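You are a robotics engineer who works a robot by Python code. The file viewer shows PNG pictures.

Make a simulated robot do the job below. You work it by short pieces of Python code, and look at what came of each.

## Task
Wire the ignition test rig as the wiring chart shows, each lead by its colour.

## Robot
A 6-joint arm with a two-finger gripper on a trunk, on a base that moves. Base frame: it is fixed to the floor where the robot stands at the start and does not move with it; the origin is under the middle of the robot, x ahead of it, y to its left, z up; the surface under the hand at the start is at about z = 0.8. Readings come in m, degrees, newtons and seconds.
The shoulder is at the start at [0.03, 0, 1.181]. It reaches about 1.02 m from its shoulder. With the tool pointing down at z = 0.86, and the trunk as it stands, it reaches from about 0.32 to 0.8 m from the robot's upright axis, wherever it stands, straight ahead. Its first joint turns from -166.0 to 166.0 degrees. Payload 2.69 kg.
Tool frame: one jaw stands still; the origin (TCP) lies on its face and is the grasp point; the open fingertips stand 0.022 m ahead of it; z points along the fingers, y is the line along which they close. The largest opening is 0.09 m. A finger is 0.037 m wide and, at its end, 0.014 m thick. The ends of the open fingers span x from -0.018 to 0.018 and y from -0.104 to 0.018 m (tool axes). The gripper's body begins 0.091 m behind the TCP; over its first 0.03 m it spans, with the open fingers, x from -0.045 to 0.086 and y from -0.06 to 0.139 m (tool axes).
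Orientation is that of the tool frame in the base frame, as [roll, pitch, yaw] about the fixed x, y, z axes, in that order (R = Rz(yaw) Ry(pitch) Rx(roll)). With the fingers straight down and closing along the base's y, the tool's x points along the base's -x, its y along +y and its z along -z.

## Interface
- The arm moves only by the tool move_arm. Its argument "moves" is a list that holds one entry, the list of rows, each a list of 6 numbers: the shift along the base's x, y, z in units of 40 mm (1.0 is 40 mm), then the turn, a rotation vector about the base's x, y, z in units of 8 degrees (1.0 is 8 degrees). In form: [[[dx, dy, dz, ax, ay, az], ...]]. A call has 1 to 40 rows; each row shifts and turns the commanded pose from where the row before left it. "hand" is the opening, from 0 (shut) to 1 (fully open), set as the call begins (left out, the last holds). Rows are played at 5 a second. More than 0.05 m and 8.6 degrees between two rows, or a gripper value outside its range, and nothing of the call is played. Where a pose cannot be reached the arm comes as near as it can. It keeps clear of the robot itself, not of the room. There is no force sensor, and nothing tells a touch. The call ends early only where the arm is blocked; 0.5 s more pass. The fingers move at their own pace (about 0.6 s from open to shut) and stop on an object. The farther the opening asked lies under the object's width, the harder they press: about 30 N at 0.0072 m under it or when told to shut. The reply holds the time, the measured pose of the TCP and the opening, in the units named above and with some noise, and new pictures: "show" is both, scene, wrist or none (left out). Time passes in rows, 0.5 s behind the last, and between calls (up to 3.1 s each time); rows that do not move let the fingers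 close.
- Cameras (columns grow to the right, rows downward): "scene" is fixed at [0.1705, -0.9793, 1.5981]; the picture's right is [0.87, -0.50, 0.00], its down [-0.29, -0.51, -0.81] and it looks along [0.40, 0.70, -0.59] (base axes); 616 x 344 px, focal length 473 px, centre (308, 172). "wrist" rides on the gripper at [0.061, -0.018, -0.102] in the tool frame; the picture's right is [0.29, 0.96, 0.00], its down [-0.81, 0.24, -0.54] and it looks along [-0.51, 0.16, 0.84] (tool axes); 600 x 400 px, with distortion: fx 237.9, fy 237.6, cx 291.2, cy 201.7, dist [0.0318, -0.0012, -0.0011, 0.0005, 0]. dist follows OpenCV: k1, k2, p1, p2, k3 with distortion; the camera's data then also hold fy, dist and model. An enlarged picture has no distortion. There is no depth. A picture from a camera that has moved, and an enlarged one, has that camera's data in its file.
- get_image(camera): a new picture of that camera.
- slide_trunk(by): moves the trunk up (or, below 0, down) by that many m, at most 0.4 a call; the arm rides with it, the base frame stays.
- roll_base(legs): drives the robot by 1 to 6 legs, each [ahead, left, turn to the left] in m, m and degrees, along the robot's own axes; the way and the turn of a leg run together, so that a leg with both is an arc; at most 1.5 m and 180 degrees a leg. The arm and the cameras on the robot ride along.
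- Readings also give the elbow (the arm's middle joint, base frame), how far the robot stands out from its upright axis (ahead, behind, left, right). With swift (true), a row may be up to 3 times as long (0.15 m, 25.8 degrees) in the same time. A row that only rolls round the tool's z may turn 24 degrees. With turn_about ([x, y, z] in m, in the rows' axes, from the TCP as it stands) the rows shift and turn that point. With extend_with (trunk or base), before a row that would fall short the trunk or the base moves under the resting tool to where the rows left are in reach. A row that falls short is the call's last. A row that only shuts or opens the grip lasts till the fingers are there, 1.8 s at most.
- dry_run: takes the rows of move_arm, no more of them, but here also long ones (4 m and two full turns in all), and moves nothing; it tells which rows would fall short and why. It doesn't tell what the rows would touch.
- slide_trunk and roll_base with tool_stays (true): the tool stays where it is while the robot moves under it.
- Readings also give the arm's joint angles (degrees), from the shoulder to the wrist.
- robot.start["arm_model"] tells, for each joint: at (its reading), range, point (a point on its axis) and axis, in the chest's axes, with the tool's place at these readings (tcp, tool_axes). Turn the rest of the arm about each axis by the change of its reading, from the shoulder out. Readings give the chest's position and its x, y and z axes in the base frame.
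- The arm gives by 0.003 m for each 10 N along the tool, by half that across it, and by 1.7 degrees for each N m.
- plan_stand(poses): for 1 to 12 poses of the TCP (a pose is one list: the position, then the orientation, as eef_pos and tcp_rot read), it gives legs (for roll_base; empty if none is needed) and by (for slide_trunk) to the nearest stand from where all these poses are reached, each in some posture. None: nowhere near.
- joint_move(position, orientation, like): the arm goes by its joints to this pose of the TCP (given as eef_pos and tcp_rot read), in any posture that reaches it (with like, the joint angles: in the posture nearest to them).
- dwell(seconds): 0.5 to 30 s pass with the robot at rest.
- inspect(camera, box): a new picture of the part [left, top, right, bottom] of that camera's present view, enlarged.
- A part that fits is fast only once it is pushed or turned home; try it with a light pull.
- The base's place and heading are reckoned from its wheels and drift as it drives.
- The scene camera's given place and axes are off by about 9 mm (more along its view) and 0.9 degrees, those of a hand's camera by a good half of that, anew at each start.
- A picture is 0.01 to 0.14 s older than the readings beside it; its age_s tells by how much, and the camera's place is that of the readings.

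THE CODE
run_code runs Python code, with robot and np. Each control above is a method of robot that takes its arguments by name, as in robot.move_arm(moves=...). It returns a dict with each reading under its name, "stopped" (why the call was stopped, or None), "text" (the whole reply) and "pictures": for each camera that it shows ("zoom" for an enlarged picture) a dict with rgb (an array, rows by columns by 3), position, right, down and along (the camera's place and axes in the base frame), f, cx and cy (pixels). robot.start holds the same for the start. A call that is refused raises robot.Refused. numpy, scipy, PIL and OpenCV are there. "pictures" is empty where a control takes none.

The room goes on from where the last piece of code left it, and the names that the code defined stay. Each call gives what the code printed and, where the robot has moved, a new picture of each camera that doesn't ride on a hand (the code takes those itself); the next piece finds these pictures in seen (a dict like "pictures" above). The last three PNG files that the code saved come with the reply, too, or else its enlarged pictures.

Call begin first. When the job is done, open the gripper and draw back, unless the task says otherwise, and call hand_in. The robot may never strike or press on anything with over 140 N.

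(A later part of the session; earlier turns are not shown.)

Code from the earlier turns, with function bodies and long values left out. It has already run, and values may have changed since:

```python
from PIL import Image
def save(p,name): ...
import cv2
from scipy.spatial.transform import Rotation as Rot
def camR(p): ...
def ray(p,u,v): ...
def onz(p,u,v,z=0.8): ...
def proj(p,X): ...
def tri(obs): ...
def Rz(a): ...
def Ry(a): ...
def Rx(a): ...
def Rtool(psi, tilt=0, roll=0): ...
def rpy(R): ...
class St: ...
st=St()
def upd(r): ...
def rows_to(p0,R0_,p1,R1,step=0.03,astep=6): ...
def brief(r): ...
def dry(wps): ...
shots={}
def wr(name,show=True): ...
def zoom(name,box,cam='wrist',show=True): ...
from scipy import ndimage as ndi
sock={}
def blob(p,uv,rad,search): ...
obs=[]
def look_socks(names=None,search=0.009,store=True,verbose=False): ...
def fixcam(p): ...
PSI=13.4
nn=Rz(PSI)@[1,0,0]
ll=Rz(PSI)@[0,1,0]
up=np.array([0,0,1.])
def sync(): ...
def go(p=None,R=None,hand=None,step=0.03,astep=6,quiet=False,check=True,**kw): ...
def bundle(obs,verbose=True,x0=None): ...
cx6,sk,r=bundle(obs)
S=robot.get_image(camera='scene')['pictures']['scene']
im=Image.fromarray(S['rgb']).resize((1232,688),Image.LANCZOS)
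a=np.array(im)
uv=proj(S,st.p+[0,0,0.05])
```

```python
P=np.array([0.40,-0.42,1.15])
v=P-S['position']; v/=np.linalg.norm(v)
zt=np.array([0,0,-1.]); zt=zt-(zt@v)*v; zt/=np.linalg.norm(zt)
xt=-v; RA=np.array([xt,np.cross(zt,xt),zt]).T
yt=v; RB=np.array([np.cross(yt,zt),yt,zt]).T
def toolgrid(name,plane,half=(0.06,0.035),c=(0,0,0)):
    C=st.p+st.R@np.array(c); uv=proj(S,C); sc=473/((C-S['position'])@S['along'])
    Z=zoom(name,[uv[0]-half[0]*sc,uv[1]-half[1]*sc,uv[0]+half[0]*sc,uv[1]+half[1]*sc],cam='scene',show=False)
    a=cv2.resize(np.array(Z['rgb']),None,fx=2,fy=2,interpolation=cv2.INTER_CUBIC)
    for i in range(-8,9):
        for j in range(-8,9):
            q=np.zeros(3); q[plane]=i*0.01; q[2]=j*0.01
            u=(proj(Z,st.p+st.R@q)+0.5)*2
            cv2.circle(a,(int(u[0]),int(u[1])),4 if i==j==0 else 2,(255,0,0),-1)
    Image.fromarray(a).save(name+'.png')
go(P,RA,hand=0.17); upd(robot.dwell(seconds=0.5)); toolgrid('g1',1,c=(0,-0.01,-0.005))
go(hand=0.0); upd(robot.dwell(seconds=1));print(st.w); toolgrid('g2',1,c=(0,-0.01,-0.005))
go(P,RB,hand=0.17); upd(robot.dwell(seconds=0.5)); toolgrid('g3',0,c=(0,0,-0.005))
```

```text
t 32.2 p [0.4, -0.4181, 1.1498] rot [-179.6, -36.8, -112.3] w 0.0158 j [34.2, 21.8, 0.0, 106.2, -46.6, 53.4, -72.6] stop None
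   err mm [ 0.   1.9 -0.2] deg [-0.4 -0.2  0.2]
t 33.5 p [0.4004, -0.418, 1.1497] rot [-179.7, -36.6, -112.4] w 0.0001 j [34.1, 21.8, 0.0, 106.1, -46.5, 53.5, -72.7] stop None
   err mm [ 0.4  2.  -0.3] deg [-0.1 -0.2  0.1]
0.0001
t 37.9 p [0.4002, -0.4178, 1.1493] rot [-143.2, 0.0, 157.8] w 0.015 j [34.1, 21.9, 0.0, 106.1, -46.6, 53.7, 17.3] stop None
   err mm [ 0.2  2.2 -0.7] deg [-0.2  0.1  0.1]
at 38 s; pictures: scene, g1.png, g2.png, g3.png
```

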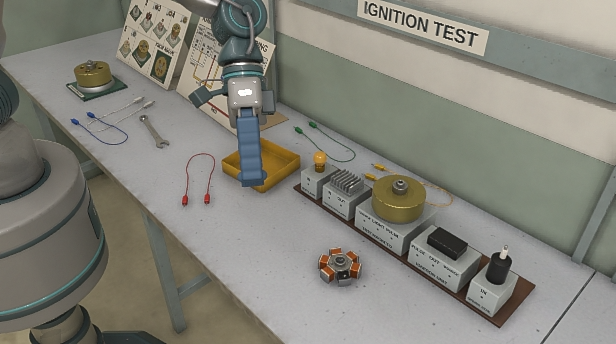

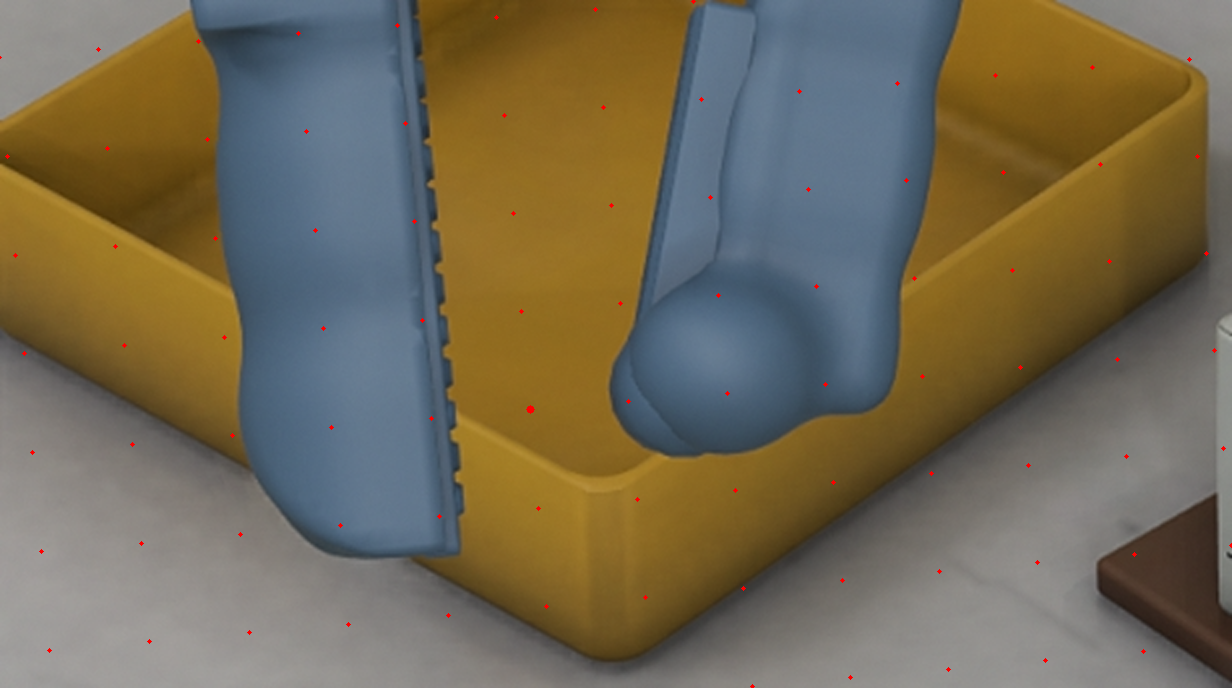

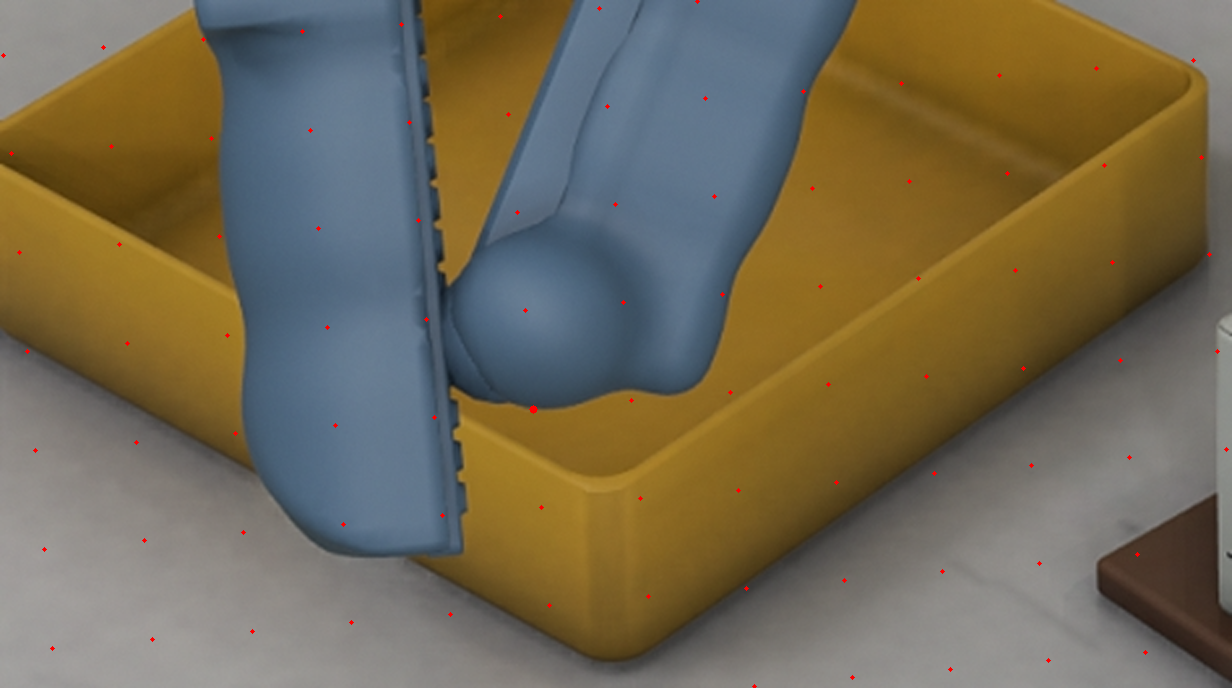

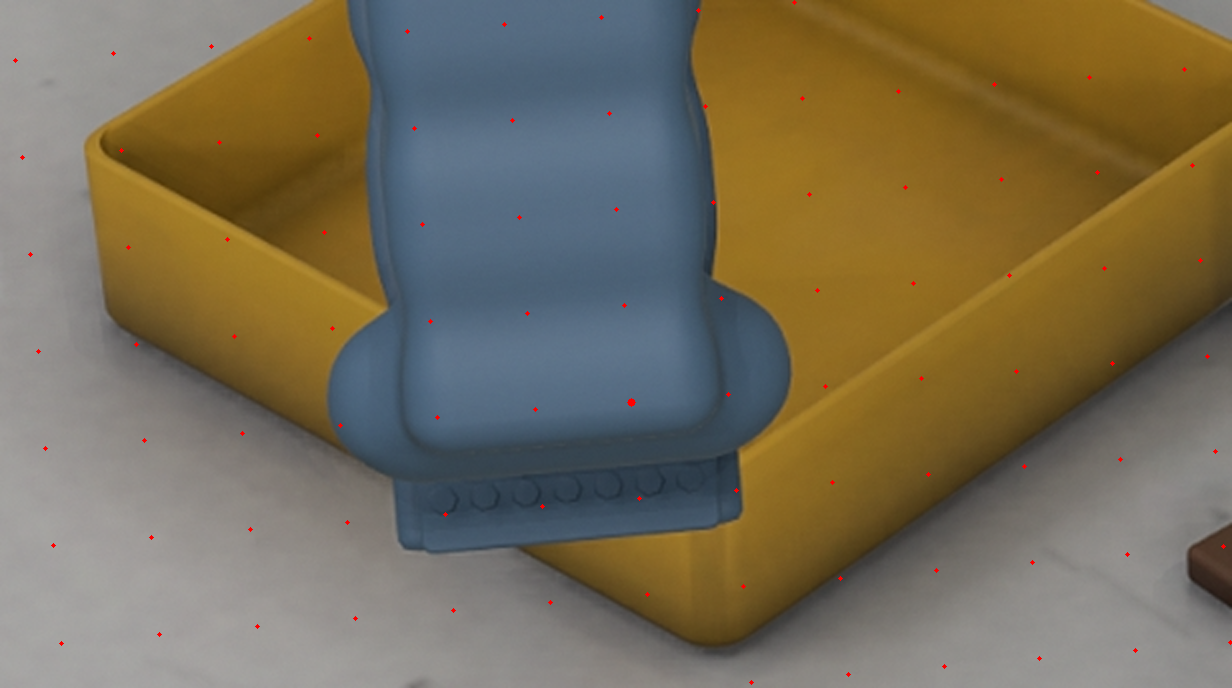

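```python
go(P,RA,hand=1.0); upd(robot.dwell(seconds=0.5)); toolgrid('g1',1,half=(0.12,0.07),c=(0,-0.04,-0.03))
go(hand=0.3); upd(robot.dwell(seconds=1));print(st.w); toolgrid('g2',1,half=(0.12,0.07),c=(0,-0.04,-0.03))
go(hand=0.13); upd(robot.dwell(seconds=1));print(st.w); toolgrid('g3',1,c=(0,-0.01,-0.005))
```

```text
t 42.0 p [0.3992, -0.4197, 1.1506] rot [179.9, -36.6, -111.9] w 0.09 j [34.2, 21.9, 0.0, 106.1, -46.5, 53.5, -73.0] stop None
   err mm [-0.8  0.3  0.6] deg [-0.   0.1  0.4]
t 43.4 p [0.3997, -0.4196, 1.1506] rot [179.8, -36.6, -111.9] w 0.0263 j [34.2, 22.0, 0.0, 105.9, -46.3, 53.7, -73.2] stop None
   err mm [-0.3  0.4  0.6] deg [0.  0.2 0.3]
0.0263
t 45.2 p [0.3993, -0.4184, 1.1493] rot [179.7, -36.5, -111.9] w 0.0115 j [34.2, 22.0, 0.0, 106.0, -46.3, 53.7, -73.2] stop None
   err mm [-0.7  1.6 -0.7] deg [0.1 0.2 0.2]
0.0115
at 46 s; pictures: scene, g1.png, g2.png, g3.png
```

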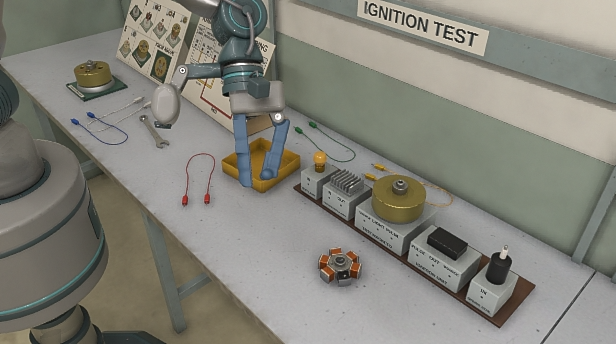

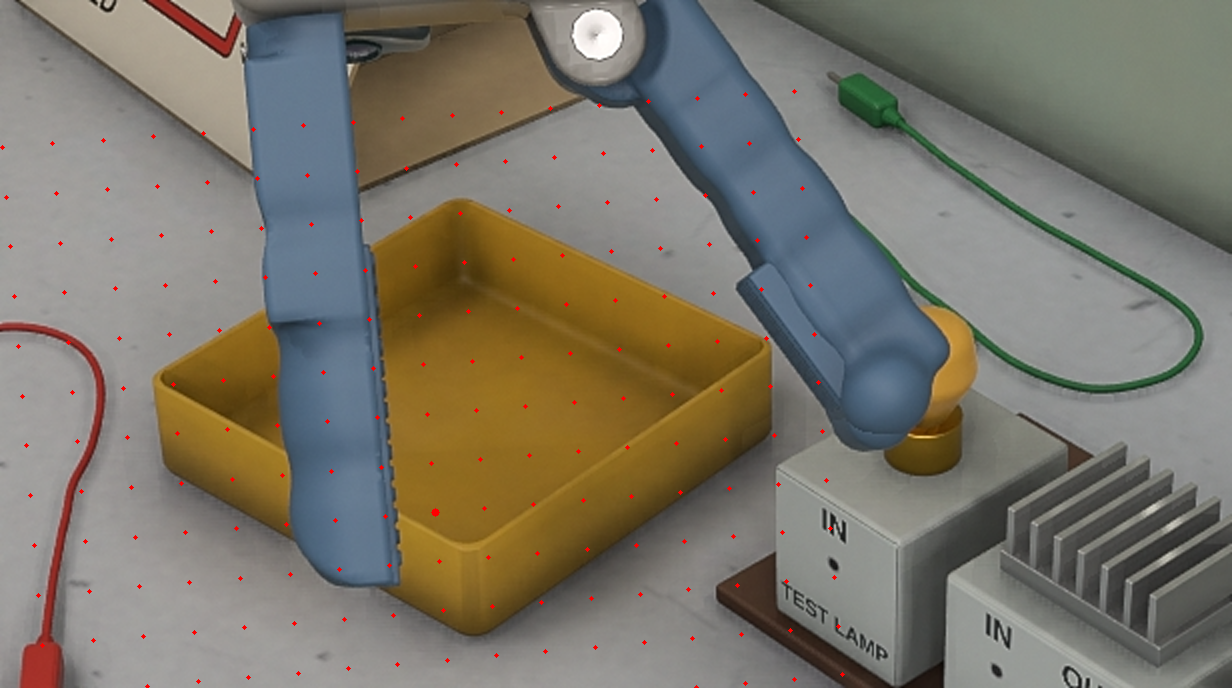

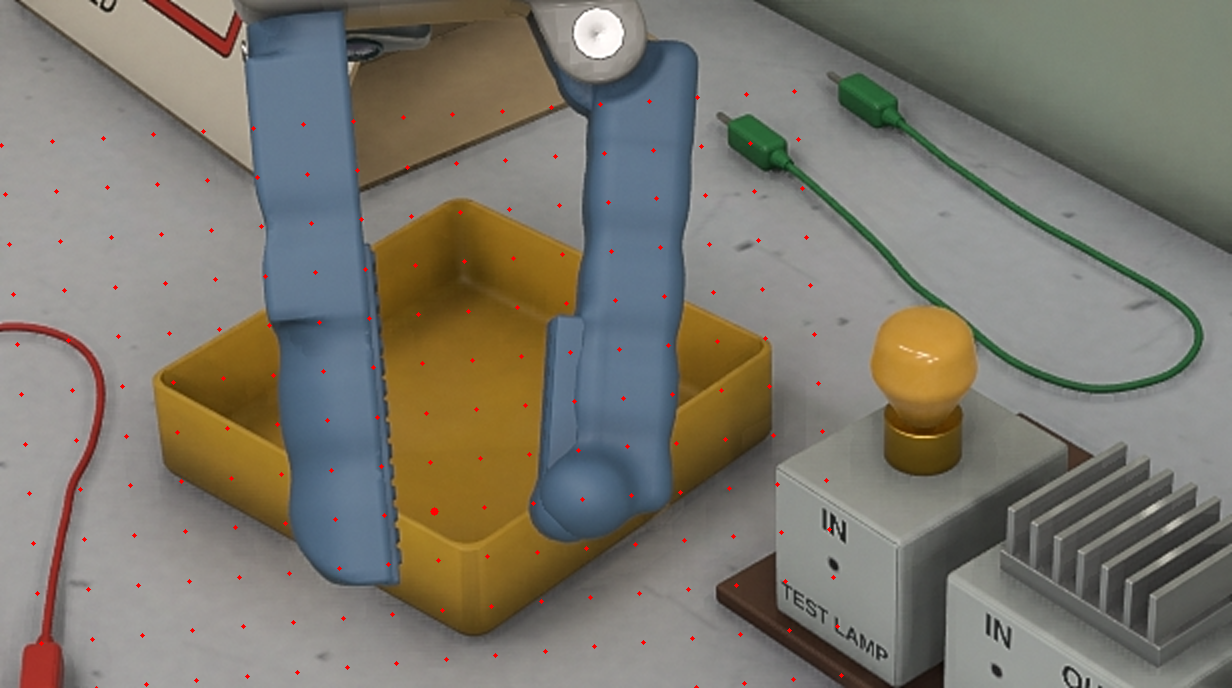

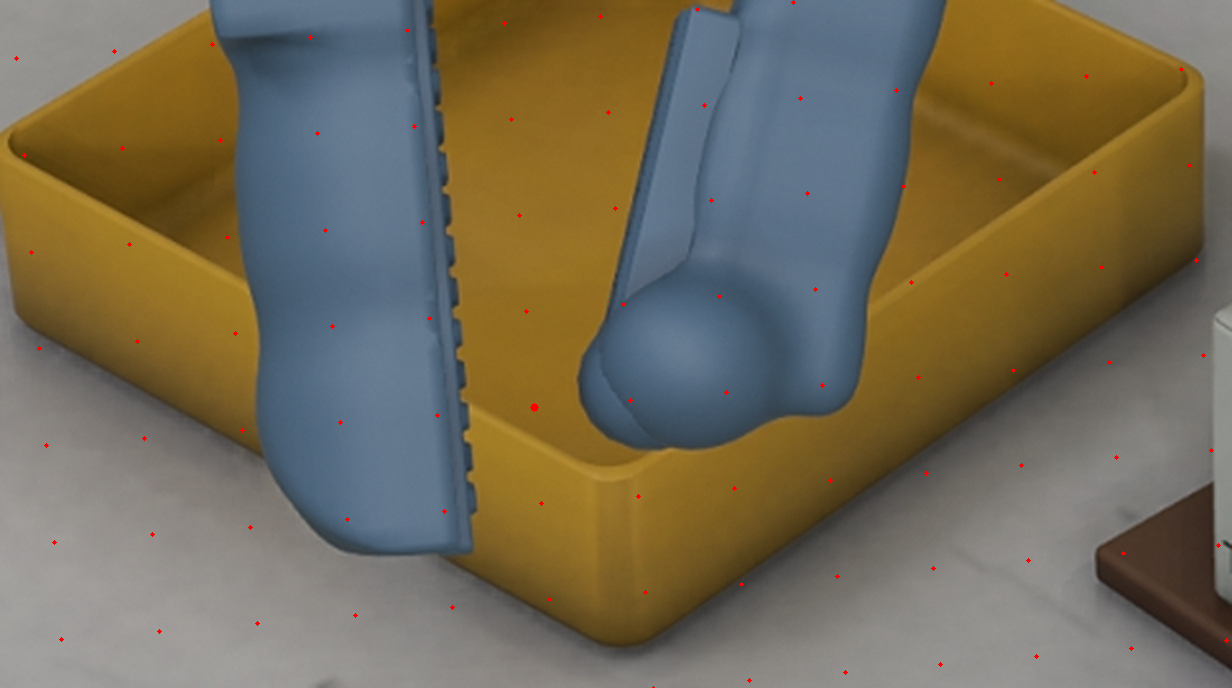

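```python
obs_old=list(obs); obs.clear()
sock0=dict(sock); sock.update(sk); CX=cx6.copy()
def fixcam(p,x=None):
    x=CX if x is None else x
    q=dict(p); Rc=camR(p)@Rot.from_rotvec(x[3:6]).as_matrix()
    q['position']=p['position']+camR(p)@x[:3]; q['right'],q['down'],q['along']=Rc.T; return q
go([0.50,-0.35,1.08],Rtool(PSI,10),hand=1.0)
c=sock['Vout']
poses=[(c-0.07*nn+0.04*ll+0.085*up,Rtool(PSI,0)),
(c-0.07*nn+0.0*ll+0.085*up,Rtool(PSI+35,0)),
(c-0.07*nn+0.06*ll+0.085*up,Rtool(PSI-35,0)),
(c-0.07*nn+0.04*ll+0.075*up,Rtool(PSI,35)),
(c-0.07*nn+0.02*ll+0.085*up,Rtool(PSI,10,20)),
(c-0.07*nn+0.04*ll+0.085*up,Rtool(PSI,10,-20)),
(c-0.11*nn+0.04*ll+0.085*up,Rtool(PSI,-20)),
(c-0.16*nn+0.04*ll+0.16*up,Rtool(PSI,0)),
(c-0.06*nn+0.06*ll+0.05*up,Rtool(PSI,5)),
]
dry(poses)
for P,R in poses:
    go(P,R,quiet=True); o=look_socks(['Lin','Vin','Vout','Msrc','Mlight','Mpulse']); print(list(o))
cx6,sk,r=bundle(obs)
```

```text
t 49.1 p [0.5003, -0.3503, 1.0819] rot [-179.6, 9.7, -166.4] w 0.0903 j [39.8, 29.6, 0.0, 97.9, 10.4, 46.7, -60.1] stop None
   err mm [ 0.3 -0.3  1.9] deg [-0.5  0.2  0.1]
every row is in reach
['Vin', 'Vout']
['Vout']
['Vout']
['Lin', 'Vin', 'Vout', 'Msrc', 'Mlight', 'Mpulse']
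['Vin', 'Vout', 'Msrc']
['Lin', 'Vout', 'Msrc', 'Mlight']
['Vin', 'Vout']
['Vin', 'Vout', 'Msrc', 'Mlight']
['Vin', 'Vout']
cam mm [ 0.3577  5.3526 -6.1782] deg [0.0087 0.3765 0.4405] rms 0.3546489403967733
Lin [ 0.658  -0.1543  0.8493] [(-0.0, 0.0), (0.0, -0.0)]
Mlight [ 0.7075 -0.3731  0.8481] [(0.0, -0.5), (-0.6, 0.2), (0.3, 0.2)]
Mpulse [ 0.695  -0.3977  0.8619] [(-0.0, -0.0)]
Msrc [ 0.6989 -0.3352  0.8484] [(0.1, -0.4), (0.0, 0.2), (-0.6, 0.1), (0.3, -0.0)]
Vin [ 0.6757 -0.2254  0.8478] [(-0.2, -0.2), (0.1, -0.1), (-0.1, 0.6), (-0.0, -0.6), (-0.0, 0.1), (0.3, 0.3)]
Vout [ 0.6842 -0.2638  0.8472] [(-0.4, -0.5), (0.7, 1.0), (0.7, 0.3), (0.2, -0.6), (-0.2, 0.3), (-0.2, 0.3), (-0.3, -0.7), (-0.1, -0.1), (0.0, 0.0)]
at 71 s; pictures: scene, 246_zoom.png, 247_zoom.png, 248_zoom.png
```

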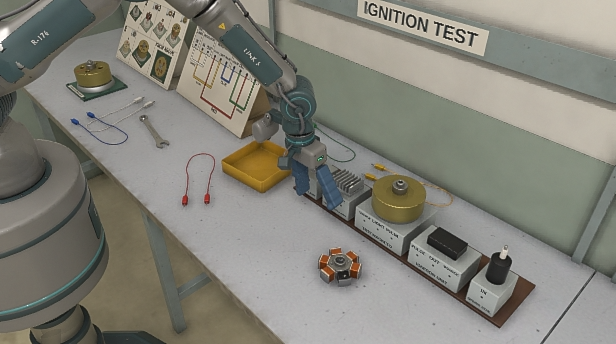

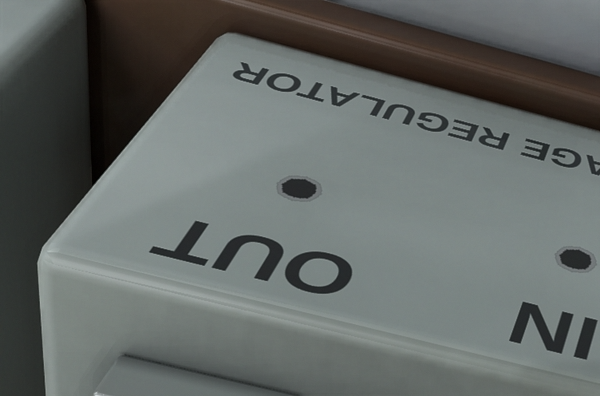

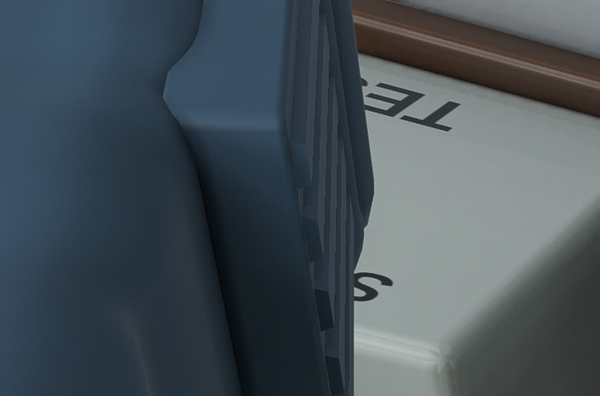

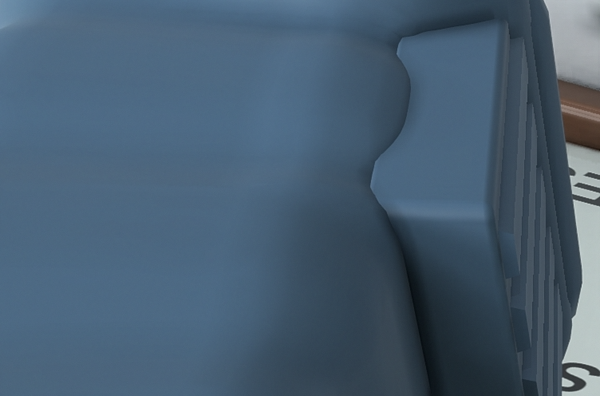

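```python
CX=cx6.copy()
for n in ['Lin','Vin','Vout','Msrc','Mlight']: sock[n]=sk[n]
def overlay(Z,pts,name,scale=2,lines=(),col=(255,0,0)):
    a=cv2.resize(np.array(Z['rgb']),None,fx=scale,fy=scale,interpolation=cv2.INTER_CUBIC); F=fixcam(Z)
    f=lambda X: tuple(int(round(x)) for x in (proj(F,X)+0.5)*scale-0.5)
    for X in pts: cv2.circle(a,f(X),3,col,-1)
    for X,Y in lines: cv2.line(a,f(X),f(Y),(0,255,255),1,cv2.LINE_AA)
    Image.fromarray(a).save(name+'.png')
def T(q): return st.p+st.R@np.array(q)
go(st.cp-0.05*nn+0.08*up,quiet=True)
go([0.44,0.0,0.93],Rtool(-20,0),hand=0.25); upd(robot.dwell(seconds=0.5))
wr('b1')
Z=zoom('b1z',[220,120,340,200],show=False)
c=[T([x,0,0.022]) for x in(-0.0185,0.0185)]
overlay(Z,c+[T([0,0,0])],'o',lines=[c,(c[0],T([-0.0185,0,0])),(c[1],T([0.0185,0,0]))])
print([proj(Z,x)*2 for x in c])
```

```text
t 74.8 p [0.4385, 0.0027, 0.93] rot [-179.9, -0.3, 160.1] w 0.0227 j [-0.3, 31.0, 0.0, 129.3, 0.0, 19.8, 20.2] stop None
   err mm [-1.5  2.7  0. ] deg [0.  0.3 0.1]
[array([639.7518, 856.1683]), array([822.6946, 320.6502])]
at 75 s; pictures: scene, b1.png, o.png
```

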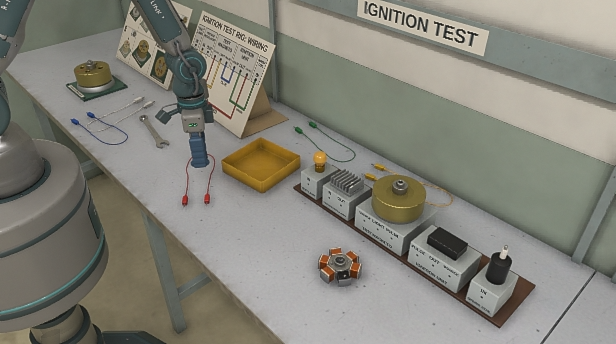

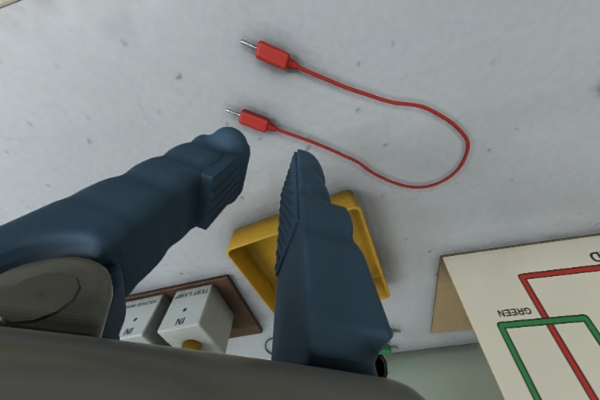

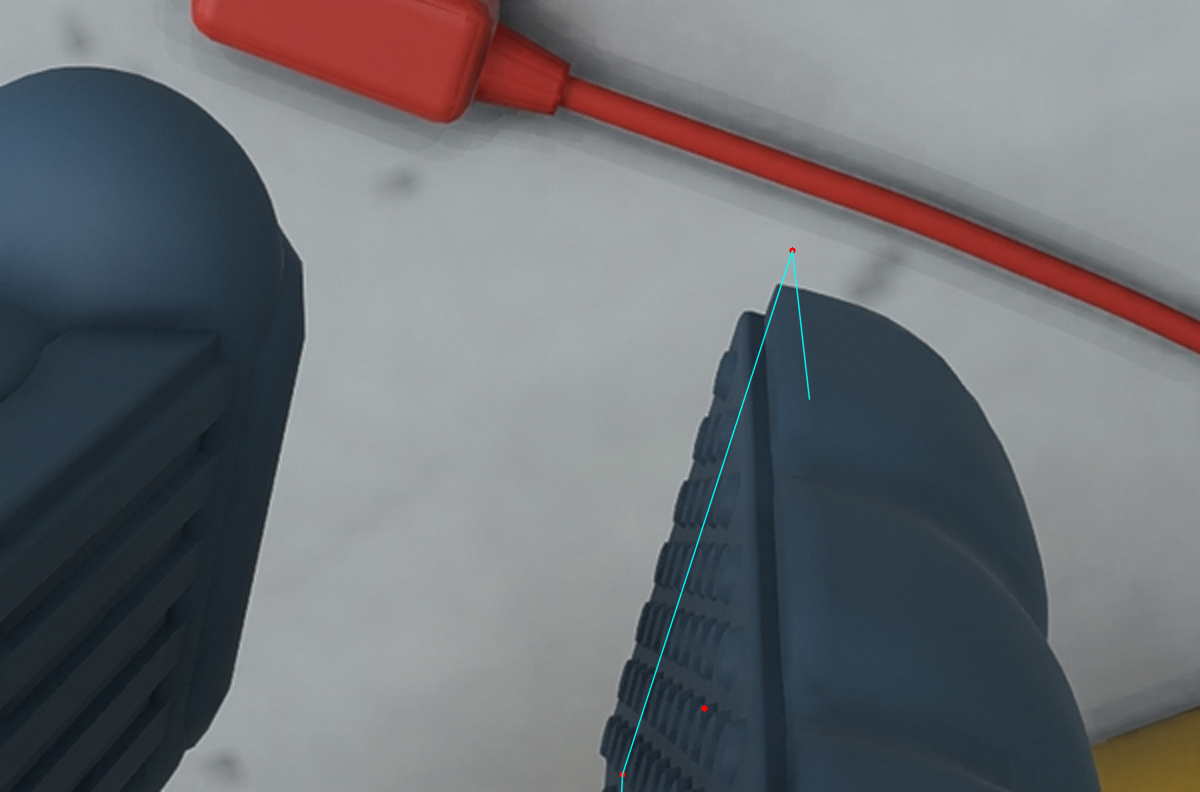

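```python
def zoom_at(name,X,half=51,show=True):
    Rt=st.R; 
    W=wr('tmp',False); uv=proj(fixcam(W),X); hw,hh=half,int(round(half*2/3))
    x0=int(np.clip(uv[0]-hw,0,600-2*hw)); y0=int(np.clip(uv[1]-hh,0,400-2*hh))
    return zoom(name,[x0,y0,x0+2*hw,y0+2*hh],show=show)
F=fixcam(shots['b1']); r1=onz(F,272,55,0.806); r2=onz(F,254,121,0.806); print(r1,r2, onz(F,241,41,.806),onz(F,226,110,.806))
zoom_at('p1',r2)
go(r2+np.array([0.0,0.07,0.075]),Rtool(-100,10)); upd(robot.dwell(seconds=0.5)); zoom_at('p2',r2+[0,-0.0,0])
go(r2+np.array([0.09,0.0,0.07]),Rtool(-180,0),astep=8); upd(robot.dwell(seconds=0.5)); zoom_at('p3',r2)
```

```text
[ 0.3777 -0.0083  0.806 ] [ 0.4294 -0.0309  0.806 ] [ 0.367  -0.0323  0.806 ] [ 0.4181 -0.0554  0.806 ]
t 78.7 p [0.4279, 0.0404, 0.8825] rot [-179.9, 9.8, 80.0] w 0.0227 j [-11.3, 38.6, 0.0, 127.9, -28.7, 19.3, 138.9] stop None
   err mm [-1.5  1.3  1.5] deg [ 0.2  0.1 -0. ]
t 81.9 p [0.5163, -0.0329, 0.8769] rot [-178.7, -0.2, 0.4] w 0.0227 j [4.4, 43.4, 0.0, 114.7, 3.6, 21.7, 171.9] stop None
   err mm [-3.1 -2.   0.9] deg [ 1.3 -0.2  0.4]
at 82 s; pictures: scene, p1.png, p2.png, p3.png
```

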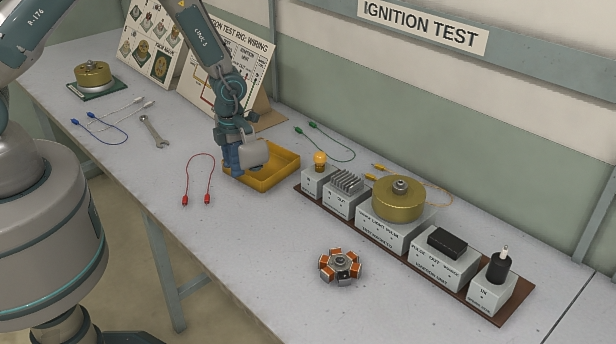

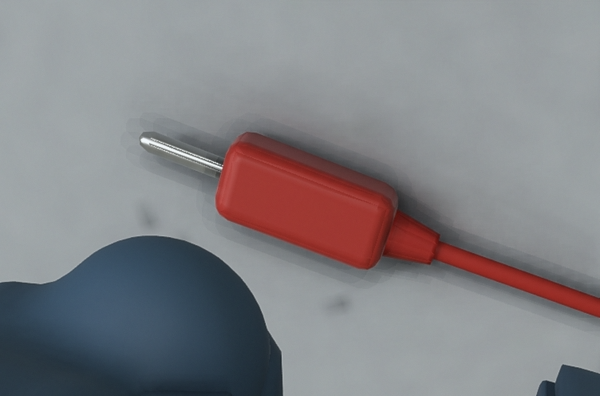

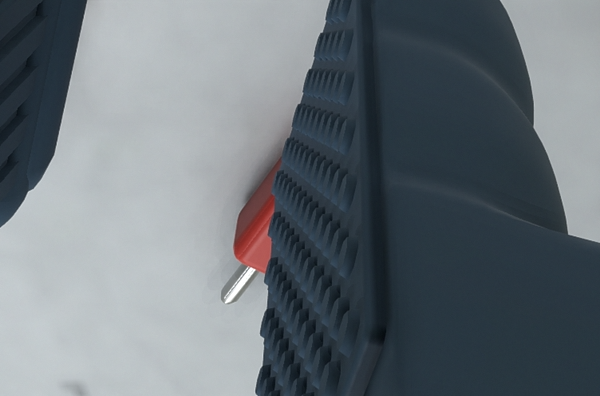

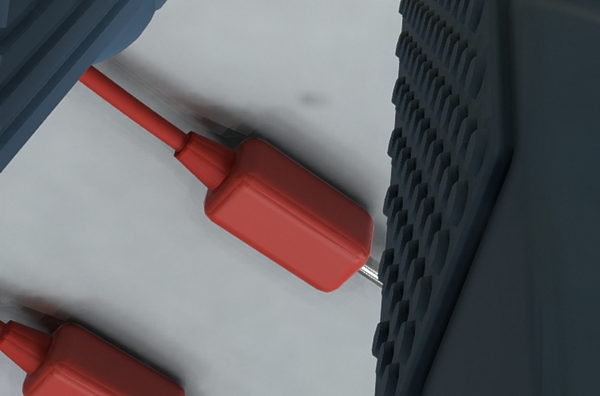

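```python
go(st.cp+[-0.01,0,0.05],quiet=True)
go(r2+np.array([0.01,0.0,0.10]),Rtool(-110,0),hand=0.5,quiet=True); upd(robot.dwell(seconds=0.5)); zoom_at('p4',r2)
go(r2+np.array([-0.06,0.03,0.075]),Rtool(-20,25),hand=1.0,quiet=True); upd(robot.dwell(seconds=0.5)); zoom_at('p5',r2)
from scipy.optimize import least_squares
DIM=dict(L=0.028,W=0.014,H=0.014,r=0.003,Lp=0.016,rp=0.0018)
def shapes(D):
    r=D['r']; body=[([x,y,z],r) for x in(-r,-D['L']+r) for y in(-D['W']/2+r,D['W']/2-r) for z in(-D['H']/2+r,D['H']/2-r)]
    pin=[([0,0,0],D['rp']),([D['Lp']-D['rp']*1.4,0,0],D['rp']),([D['Lp']-D['rp']*0.6,0,0],D['rp']*0.6)]
    boot=[([-D['L'],0,0],0.0045),([-D['L']-0.009,0,0],0.0035),([-D['L']-0.03,0,0],0.003)]
    return [(np.array([c for c,_ in s]),np.array([q for _,q in s])) for s in(body,pin,boot)]
def support(F,O,Rp,shape,N):
    # N: (n,2) image normals; returns support value (px) and touching point
    C,r=shape; X=(O+C@Rp.T-F['position'])@camR(F)   # cam coords
    out=np.zeros((len(N),len(C))); pts=np.zeros((len(N),len(C),2))
    for k,(x,rk) in enumerate(zip(X,r)):
        s=(N@x[:2])/x[2]
        for _ in range(2):
            m=np.c_[N,-s]; m/=np.linalg.norm(m,axis=1)[:,None]; q=x+rk*m; uv=q[:,:2]/q[:,2:]; s=(N*uv).sum(1)
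        pts[:,k]=uv*F['f']+[F['cx'],F['cy']]; out[:,k]=(pts[:,k]*N).sum(1)
    i=out.argmax(1); return out[np.arange(len(N)),i],pts[np.arange(len(N)),i]
ANG=np.linspace(0,2*np.pi,720,endpoint=False); NN=np.c_[np.cos(ANG),np.sin(ANG)]
def outline(F,O,Rp,shape): return support(F,O,Rp,shape,NN)[1]
def samples(poly,ds=4):
    P=np.r_[poly,poly[:1]]; seg=np.diff(P,axis=0); l=np.linalg.norm(seg,axis=1); s=np.r_[0,np.cumsum(l)]
    t=np.arange(0,s[-1],ds); i=np.searchsorted(s,t,side='right')-1
    pts=P[i]+seg[i]*((t-s[i])/np.maximum(l[i],1e-9))[:,None]; tt=seg[i]/np.maximum(l[i],1e-9)[:,None]
    return pts,np.c_[tt[:,1],-tt[:,0]]
def inside(poly,pts,m=0): 
    c=poly.astype(np.float32); return np.array([cv2.pointPolygonTest(c,(float(x),float(y)),True)>-m for x,y in pts])
def draw_plug(Z,O,Rp,name=None,D=None,extra=(),marks=(),scale=2):
    a=cv2.resize(np.array(Z['rgb']),None,fx=scale,fy=scale,interpolation=cv2.INTER_CUBIC); F=fixcam(Z)
    for s in shapes(D or DIM)[:2]:
        q=((outline(F,O,Rp,s)+0.5)*scale-0.5)*16; cv2.polylines(a,[q.astype(np.int32)],True,(255,0,255),1,cv2.LINE_AA,4)
    for e in extra: cv2.circle(a,tuple(int(round(x)) for x in (e+0.5)*scale-0.5),1,(0,255,0),-1)
    for X in marks: cv2.drawMarker(a,tuple(int(round(x)) for x in (proj(F,X)+0.5)*scale-0.5),(0,255,255),cv2.MARKER_CROSS,12,1)
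    if name: Image.fromarray(a).save(name+'.png')
    return a
print(tri([(fixcam(shots['p1']),141,137),(fixcam(shots['p2']),225,302)]))
print(tri([(fixcam(shots['p1']),436,249),(fixcam(shots['p3']),184,145)]))
```

```text
Traceback (most recent call last):
  File "code18", line 4, in <module>
    go(r2+np.array([-0.06,0.03,0.075]),Rtool(-20,25),hand=1.0,quiet=True); upd(robot.dwell(seconds=0.5)); zoom_at('p5',r2)
    ~~^^^^^^^^^^^^^^^^^^^^^^^^^^^^^^^^^^^^^^^^^^^^^^^^^^^^^^^^^^^^^^^^^^^
  File "code10", line 8, in go
    if 'every row is in reach' not in t: raise RuntimeError('reach: '+t)
                                         ^^^^^^^^^^^^^^^^^^^^^^^^^^^^^^^
RuntimeError: reach: would fall short: row 9, 10, 11, 12, 13, 14, 15 (row 9: joint 6 at its end (1 is at the shoulder); short by 0.007 m and 6.0 degrees; the last pose is in reach with the trunk moved by 0.1 m; with extend_with the robot looks for a place from which the rows are in reach)
at 87 s; pictures: scene, p4.png
```

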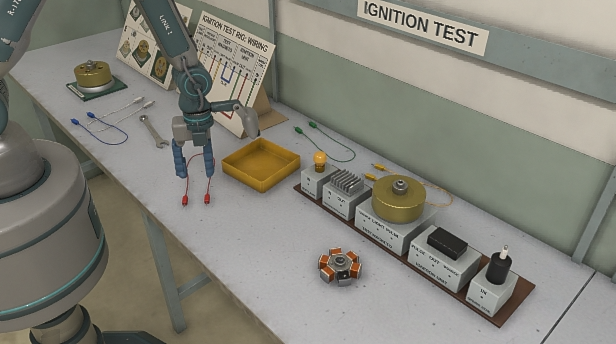

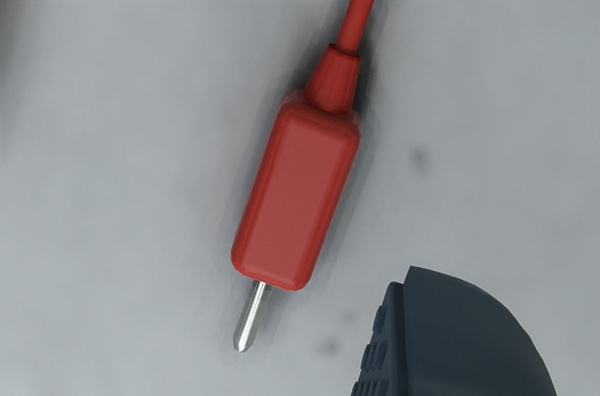

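```python
from scipy.optimize import least_squares
DIM=dict(L=0.028,W=0.014,H=0.014,r=0.003,Lp=0.016,rp=0.0018)
def shapes(D):
    r=D['r']; body=[([x,y,z],r) for x in(-r,-D['L']+r) for y in(-D['W']/2+r,D['W']/2-r) for z in(-D['H']/2+r,D['H']/2-r)]
    pin=[([0,0,0],D['rp']),([D['Lp']-D['rp']*1.4,0,0],D['rp']),([D['Lp']-D['rp']*0.6,0,0],D['rp']*0.6)]
    boot=[([-D['L'],0,0],0.0045),([-D['L']-0.009,0,0],0.0035),([-D['L']-0.03,0,0],0.003)]
    return [(np.array([c for c,_ in s]),np.array([q for _,q in s])) for s in(body,pin,boot)]
def support(F,O,Rp,shape,N):
    C,r=shape; X=(O+C@Rp.T-F['position'])@camR(F)
    out=np.zeros((len(N),len(C))); pts=np.zeros((len(N),len(C),2))
    for k,(x,rk) in enumerate(zip(X,r)):
        s=(N@x[:2])/x[2]
        for _ in range(2):
            m=np.c_[N,-s]; m/=np.linalg.norm(m,axis=1)[:,None]; q=x+rk*m; uv=q[:,:2]/q[:,2:]; s=(N*uv).sum(1)
        pts[:,k]=uv*F['f']+[F['cx'],F['cy']]; out[:,k]=(pts[:,k]*N).sum(1)
    i=out.argmax(1); return out[np.arange(len(N)),i],pts[np.arange(len(N)),i]
ANG=np.linspace(0,2*np.pi,720,endpoint=False); NN=np.c_[np.cos(ANG),np.sin(ANG)]
def outline(F,O,Rp,shape): return support(F,O,Rp,shape,NN)[1]
def samples(poly,ds=4):
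    P=np.r_[poly,poly[:1]]; seg=np.diff(P,axis=0); l=np.linalg.norm(seg,axis=1); s=np.r_[0,np.cumsum(l)]
    t=np.arange(0,s[-1],ds); i=np.searchsorted(s,t,side='right')-1
    pts=P[i]+seg[i]*((t-s[i])/np.maximum(l[i],1e-9))[:,None]; tt=seg[i]/np.maximum(l[i],1e-9)[:,None]
    return pts,np.c_[tt[:,1],-tt[:,0]]
def inside(poly,pts,m=0): 
    c=poly.astype(np.float32); return np.array([cv2.pointPolygonTest(c,(float(x),float(y)),True)>-m for x,y in pts],bool)
def draw_plug(Z,O,Rp,name=None,D=None,extra=(),marks=(),scale=2):
    a=cv2.resize(np.array(Z['rgb']),None,fx=scale,fy=scale,interpolation=cv2.INTER_CUBIC); F=fixcam(Z)
    for s in shapes(D or DIM)[:2]:
        q=((outline(F,O,Rp,s)+0.5)*scale-0.5)*16; cv2.polylines(a,[q.astype(np.int32)],True,(255,0,255),1,cv2.LINE_AA,4)
    for e in extra: cv2.circle(a,tuple(int(round(x)) for x in (e+0.5)*scale-0.5),1,(0,255,0),-1)
    for X in marks: cv2.drawMarker(a,tuple(int(round(x)) for x in (proj(F,X)+0.5)*scale-0.5),(0,255,255),cv2.MARKER_CROSS,12,1)
    if name: Image.fromarray(a).save(name+'.png')
    return a
tipX,e=tri([(fixcam(shots['p1']),141,137),(fixcam(shots['p2']),225,302),(fixcam(shots['p4']),240,350)]);print(tipX,e)
bootX,e=tri([(fixcam(shots['p1']),436,249),(fixcam(shots['p3']),184,145),(fixcam(shots['p4']),346,51)]);print(bootX,e)
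print(np.linalg.norm(tipX-bootX))
dv=tipX-bootX; yaw=np.degrees(np.arctan2(dv[1],dv[0])); print(yaw)
def colmap(rgb,col):
    g=np.asarray(rgb).astype(float); s=g.sum(2)+20; R,G,B=g[...,0],g[...,1],g[...,2]
    if col=='red': return (R-(G+B)/2)/s*3
    if col=='green': return (G-(R+B)/2)/s*4
    if col=='yellow': return ((R+G)/2-B)/s*3
    if col=='blue': return (B-(R+G)/2)/s*3
    if col=='white': return np.log(s)*2
def edges(Z,O,Rp,D,col,rng,pin=True):
    F=fixcam(Z); sh=shapes(D); polys=[outline(F,O,Rp,s) for s in sh]; out=[]
    cm=ndi.gaussian_filter(colmap(Z['rgb'],col),0.8); gr=ndi.gaussian_filter(np.log(np.asarray(Z['rgb']).astype(float).mean(2)+10),0.8)
    H,Wd=cm.shape
    for k in ([0,1] if pin else [0]):
        pts,N=samples(polys[k],4 if k==0 else 2)
        ok=(pts[:,0]>3)&(pts[:,0]<Wd-4)&(pts[:,1]>3)&(pts[:,1]<H-4)
        for j in range(3):
            if j!=k: ok&=~inside(polys[j],pts,4)
        pts,N=pts[ok],N[ok]
        if not len(pts): continue
        rr=rng if k==0 else min(rng,5)
        t=np.arange(-rr-1,rr+1.01,0.25); Q=pts[:,None]+t[None,:,None]*N[:,None]
        prof=ndi.map_coordinates(cm if k==0 else gr,[Q[...,1],Q[...,0]],order=1,mode='nearest')
        g=prof[:,:-8]-prof[:,8:]; tt=t[4:-4]
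        if k==1: g=-g
        i=g.argmax(1); gm=g.max(1); good=(gm>(0.10 if k==0 else 0.08))&(i>0)&(i<len(tt)-1)
        out.append((k,(pts+tt[i][:,None]*N)[good],N[good]))
    return out
def fit(views,col,unpack,x0,rngs=(25,15,8,4,3),prior=None,pin=True):
    x=np.array(x0,float)
    for it,rng in enumerate(rngs):
        E=[]
        for vi,Z in enumerate(views):
            O,Rp,D=unpack(x,vi); E.append(edges(Z,O,Rp,D,col,rng,pin and rng<=8))
        Fs=[fixcam(Z) for Z in views]
        def res(x):
            r=[]
            for vi,Z in enumerate(views):
                O,Rp,D=unpack(x,vi); sh=shapes(D)
                for k,P,N in E[vi]:
                    if len(P): r.append(((P*N).sum(1)-support(Fs[vi],O,Rp,sh[k],N)[0])*(1 if k==0 else 0.5))
            if prior: r.append(prior(x))
            return np.concatenate(r)
        s=least_squares(res,x,loss='soft_l1' if it<2 else 'cauchy',f_scale=max(rng/5,0.7),diff_step=None,max_nfev=25); x=s.x
    return x,E,s
# shape fit, with small per-view shifts
views=[shots[k] for k in('p1','p3','p4')]
O0=tipX-dv/np.linalg.norm(dv)*0.015
def unp(x,vi):
    D=dict(L=x[4]/1e3,W=x[5]/1e3,H=x[6]/1e3,r=x[7]/1e3,Lp=x[8]/1e3,rp=x[9]/1e3)
    return O0+(x[:3]+x[10+3*vi:13+3*vi])/1e3,Rz(x[3]),D
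x,E,s=fit(views,'red',unp,np.r_[0,0,0,yaw,28,14,14,3,15,1.8,np.zeros(9)],prior=lambda x:x[10:]*2)
print(x, np.median(abs(s.fun)), O0+x[:3]/1e3)
for vi,Z in enumerate(views):
    O,Rp,D=unp(x,vi); draw_plug(Z,O,Rp,'o%d'%vi,D,np.concatenate([e[1] for e in E[vi]]))
```

```text
[ 0.4178 -0.0547  0.8077] [array([3.0783, 2.0087]), array([-3.4058, -1.9242]), array([2.1019, 3.9375])]
[ 0.4375 -0.0097  0.8089] [array([ 2.1585, -0.1915]), array([-0.821 , -1.0782]), array([-0.6833,  4.1083])]
0.049105896757786476
-113.6283582743906
[  -3.2541   -8.2518    3.3735 -115.5722   20.5968   10.3567   16.7509   -0.5433  -55.8639   36.7274    0.        0.       -0.       -0.
    0.        0.       -0.       -0.        0.    ] 0.22772799990747217 [ 0.4205 -0.0492  0.8114]
at 87 s; pictures: o0.png, o1.png, o2.png
```

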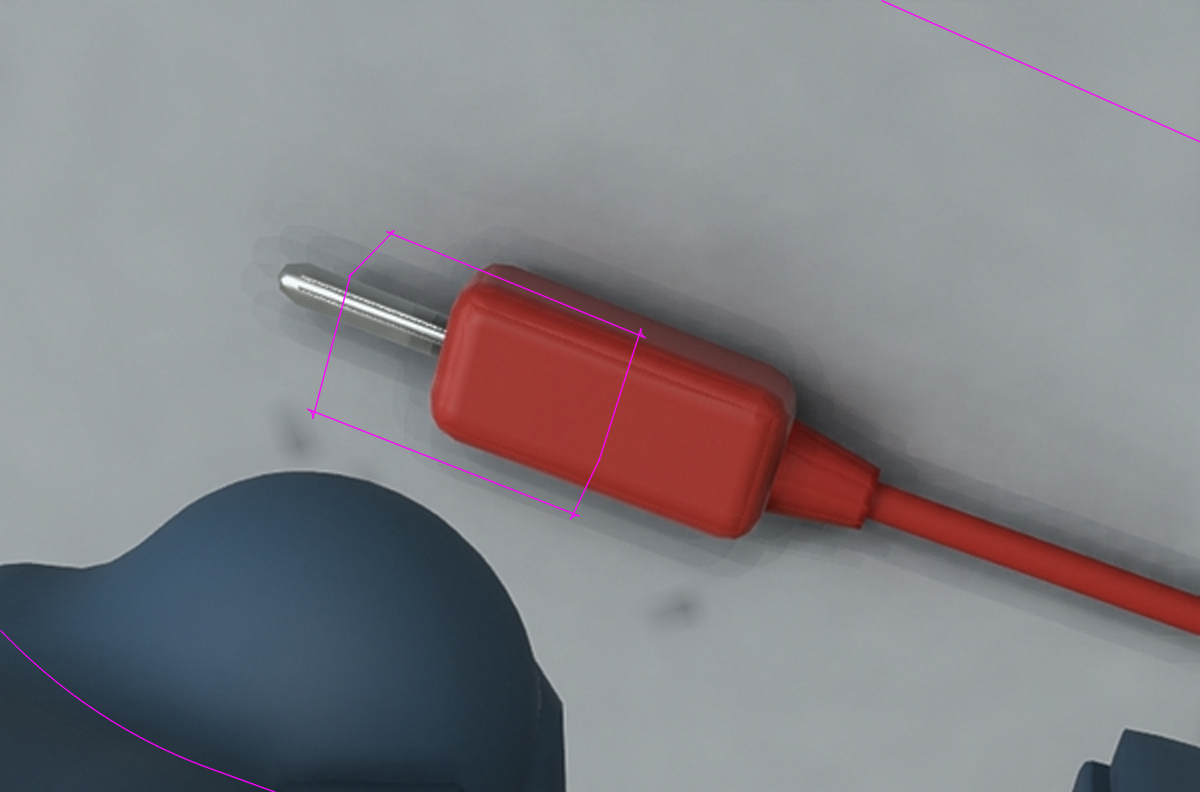

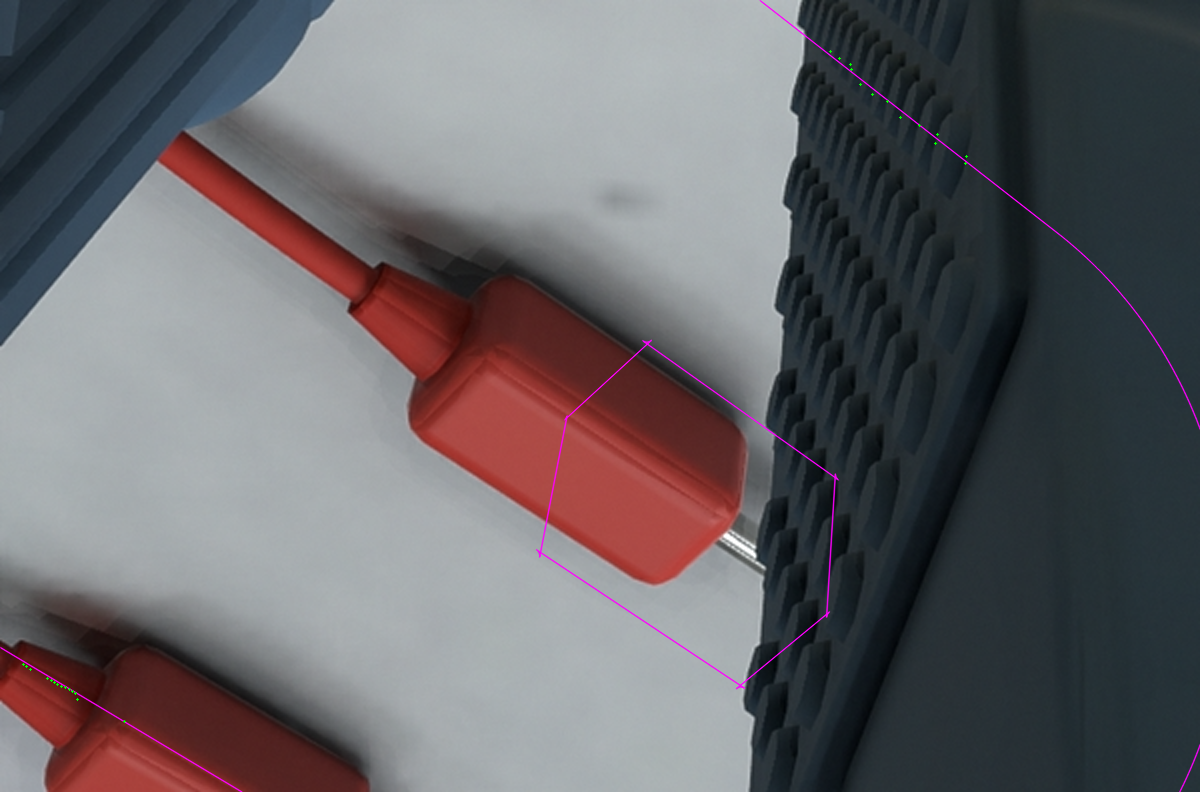

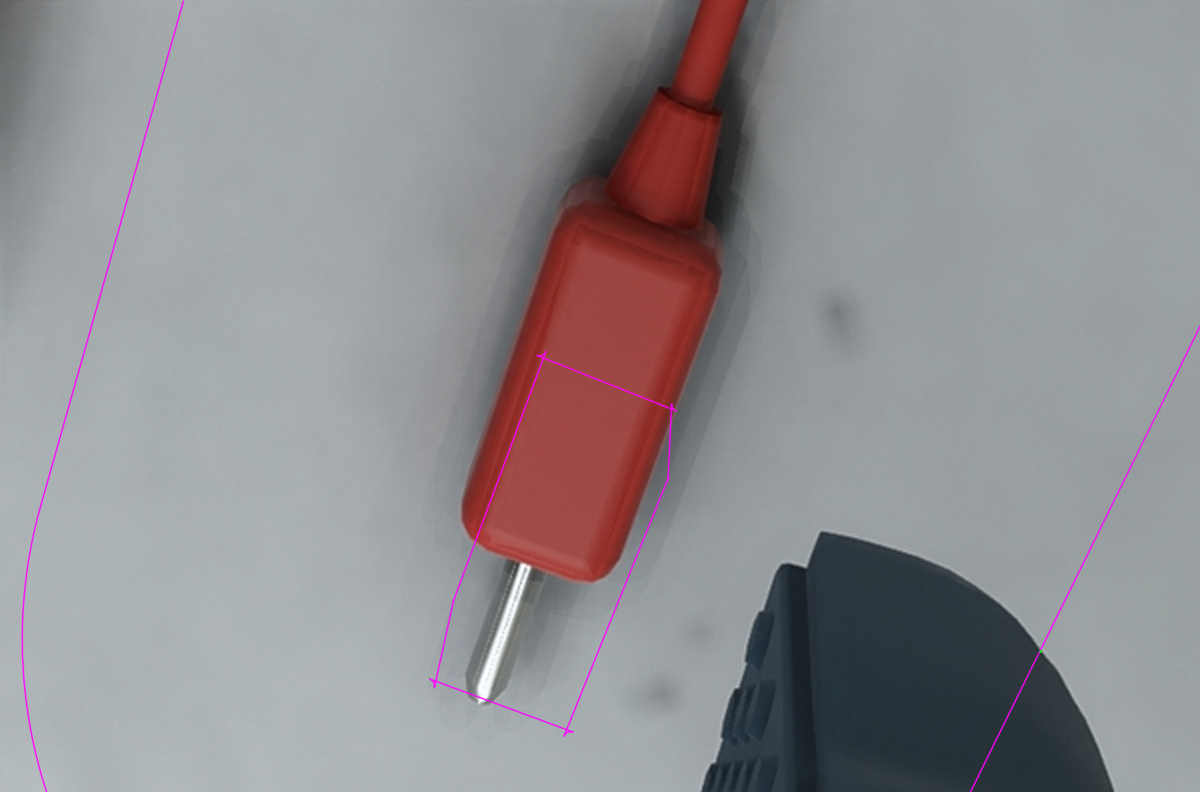

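```python
x0=np.r_[0,0,0,yaw,26,14,14,2.5,14.5,1.8,np.zeros(9)]
O0=tipX-dv/np.linalg.norm(dv)*0.0145
wts=np.r_[0.3,0.3,0.3,0.2,0.5,0.5,0.5,2,2,4,np.ones(9)*2]
x,E,s=fit(views,'red',unp,x0,prior=lambda x:(x-x0)*wts)
print(x, np.median(abs(s.fun)), O0+x[:3]/1e3)
for vi,Z in enumerate(views):
    O,Rp,D=unp(x,vi); draw_plug(Z,O,Rp,'o%d'%vi,D,np.concatenate([e[1] for e in E[vi]]))
```

```text
[   4.6794    0.6904    7.0967 -114.3704   26.1604   11.8002   12.1001    2.6211   13.5482    1.5857    0.0752   -6.7399  -28.0834   -0.0245
   -0.0283    0.008    -4.5916    1.9611    0.012 ] 0.17082343033685987 [ 0.4283 -0.0407  0.8151]
at 87 s; pictures: o0.png, o1.png, o2.png
```

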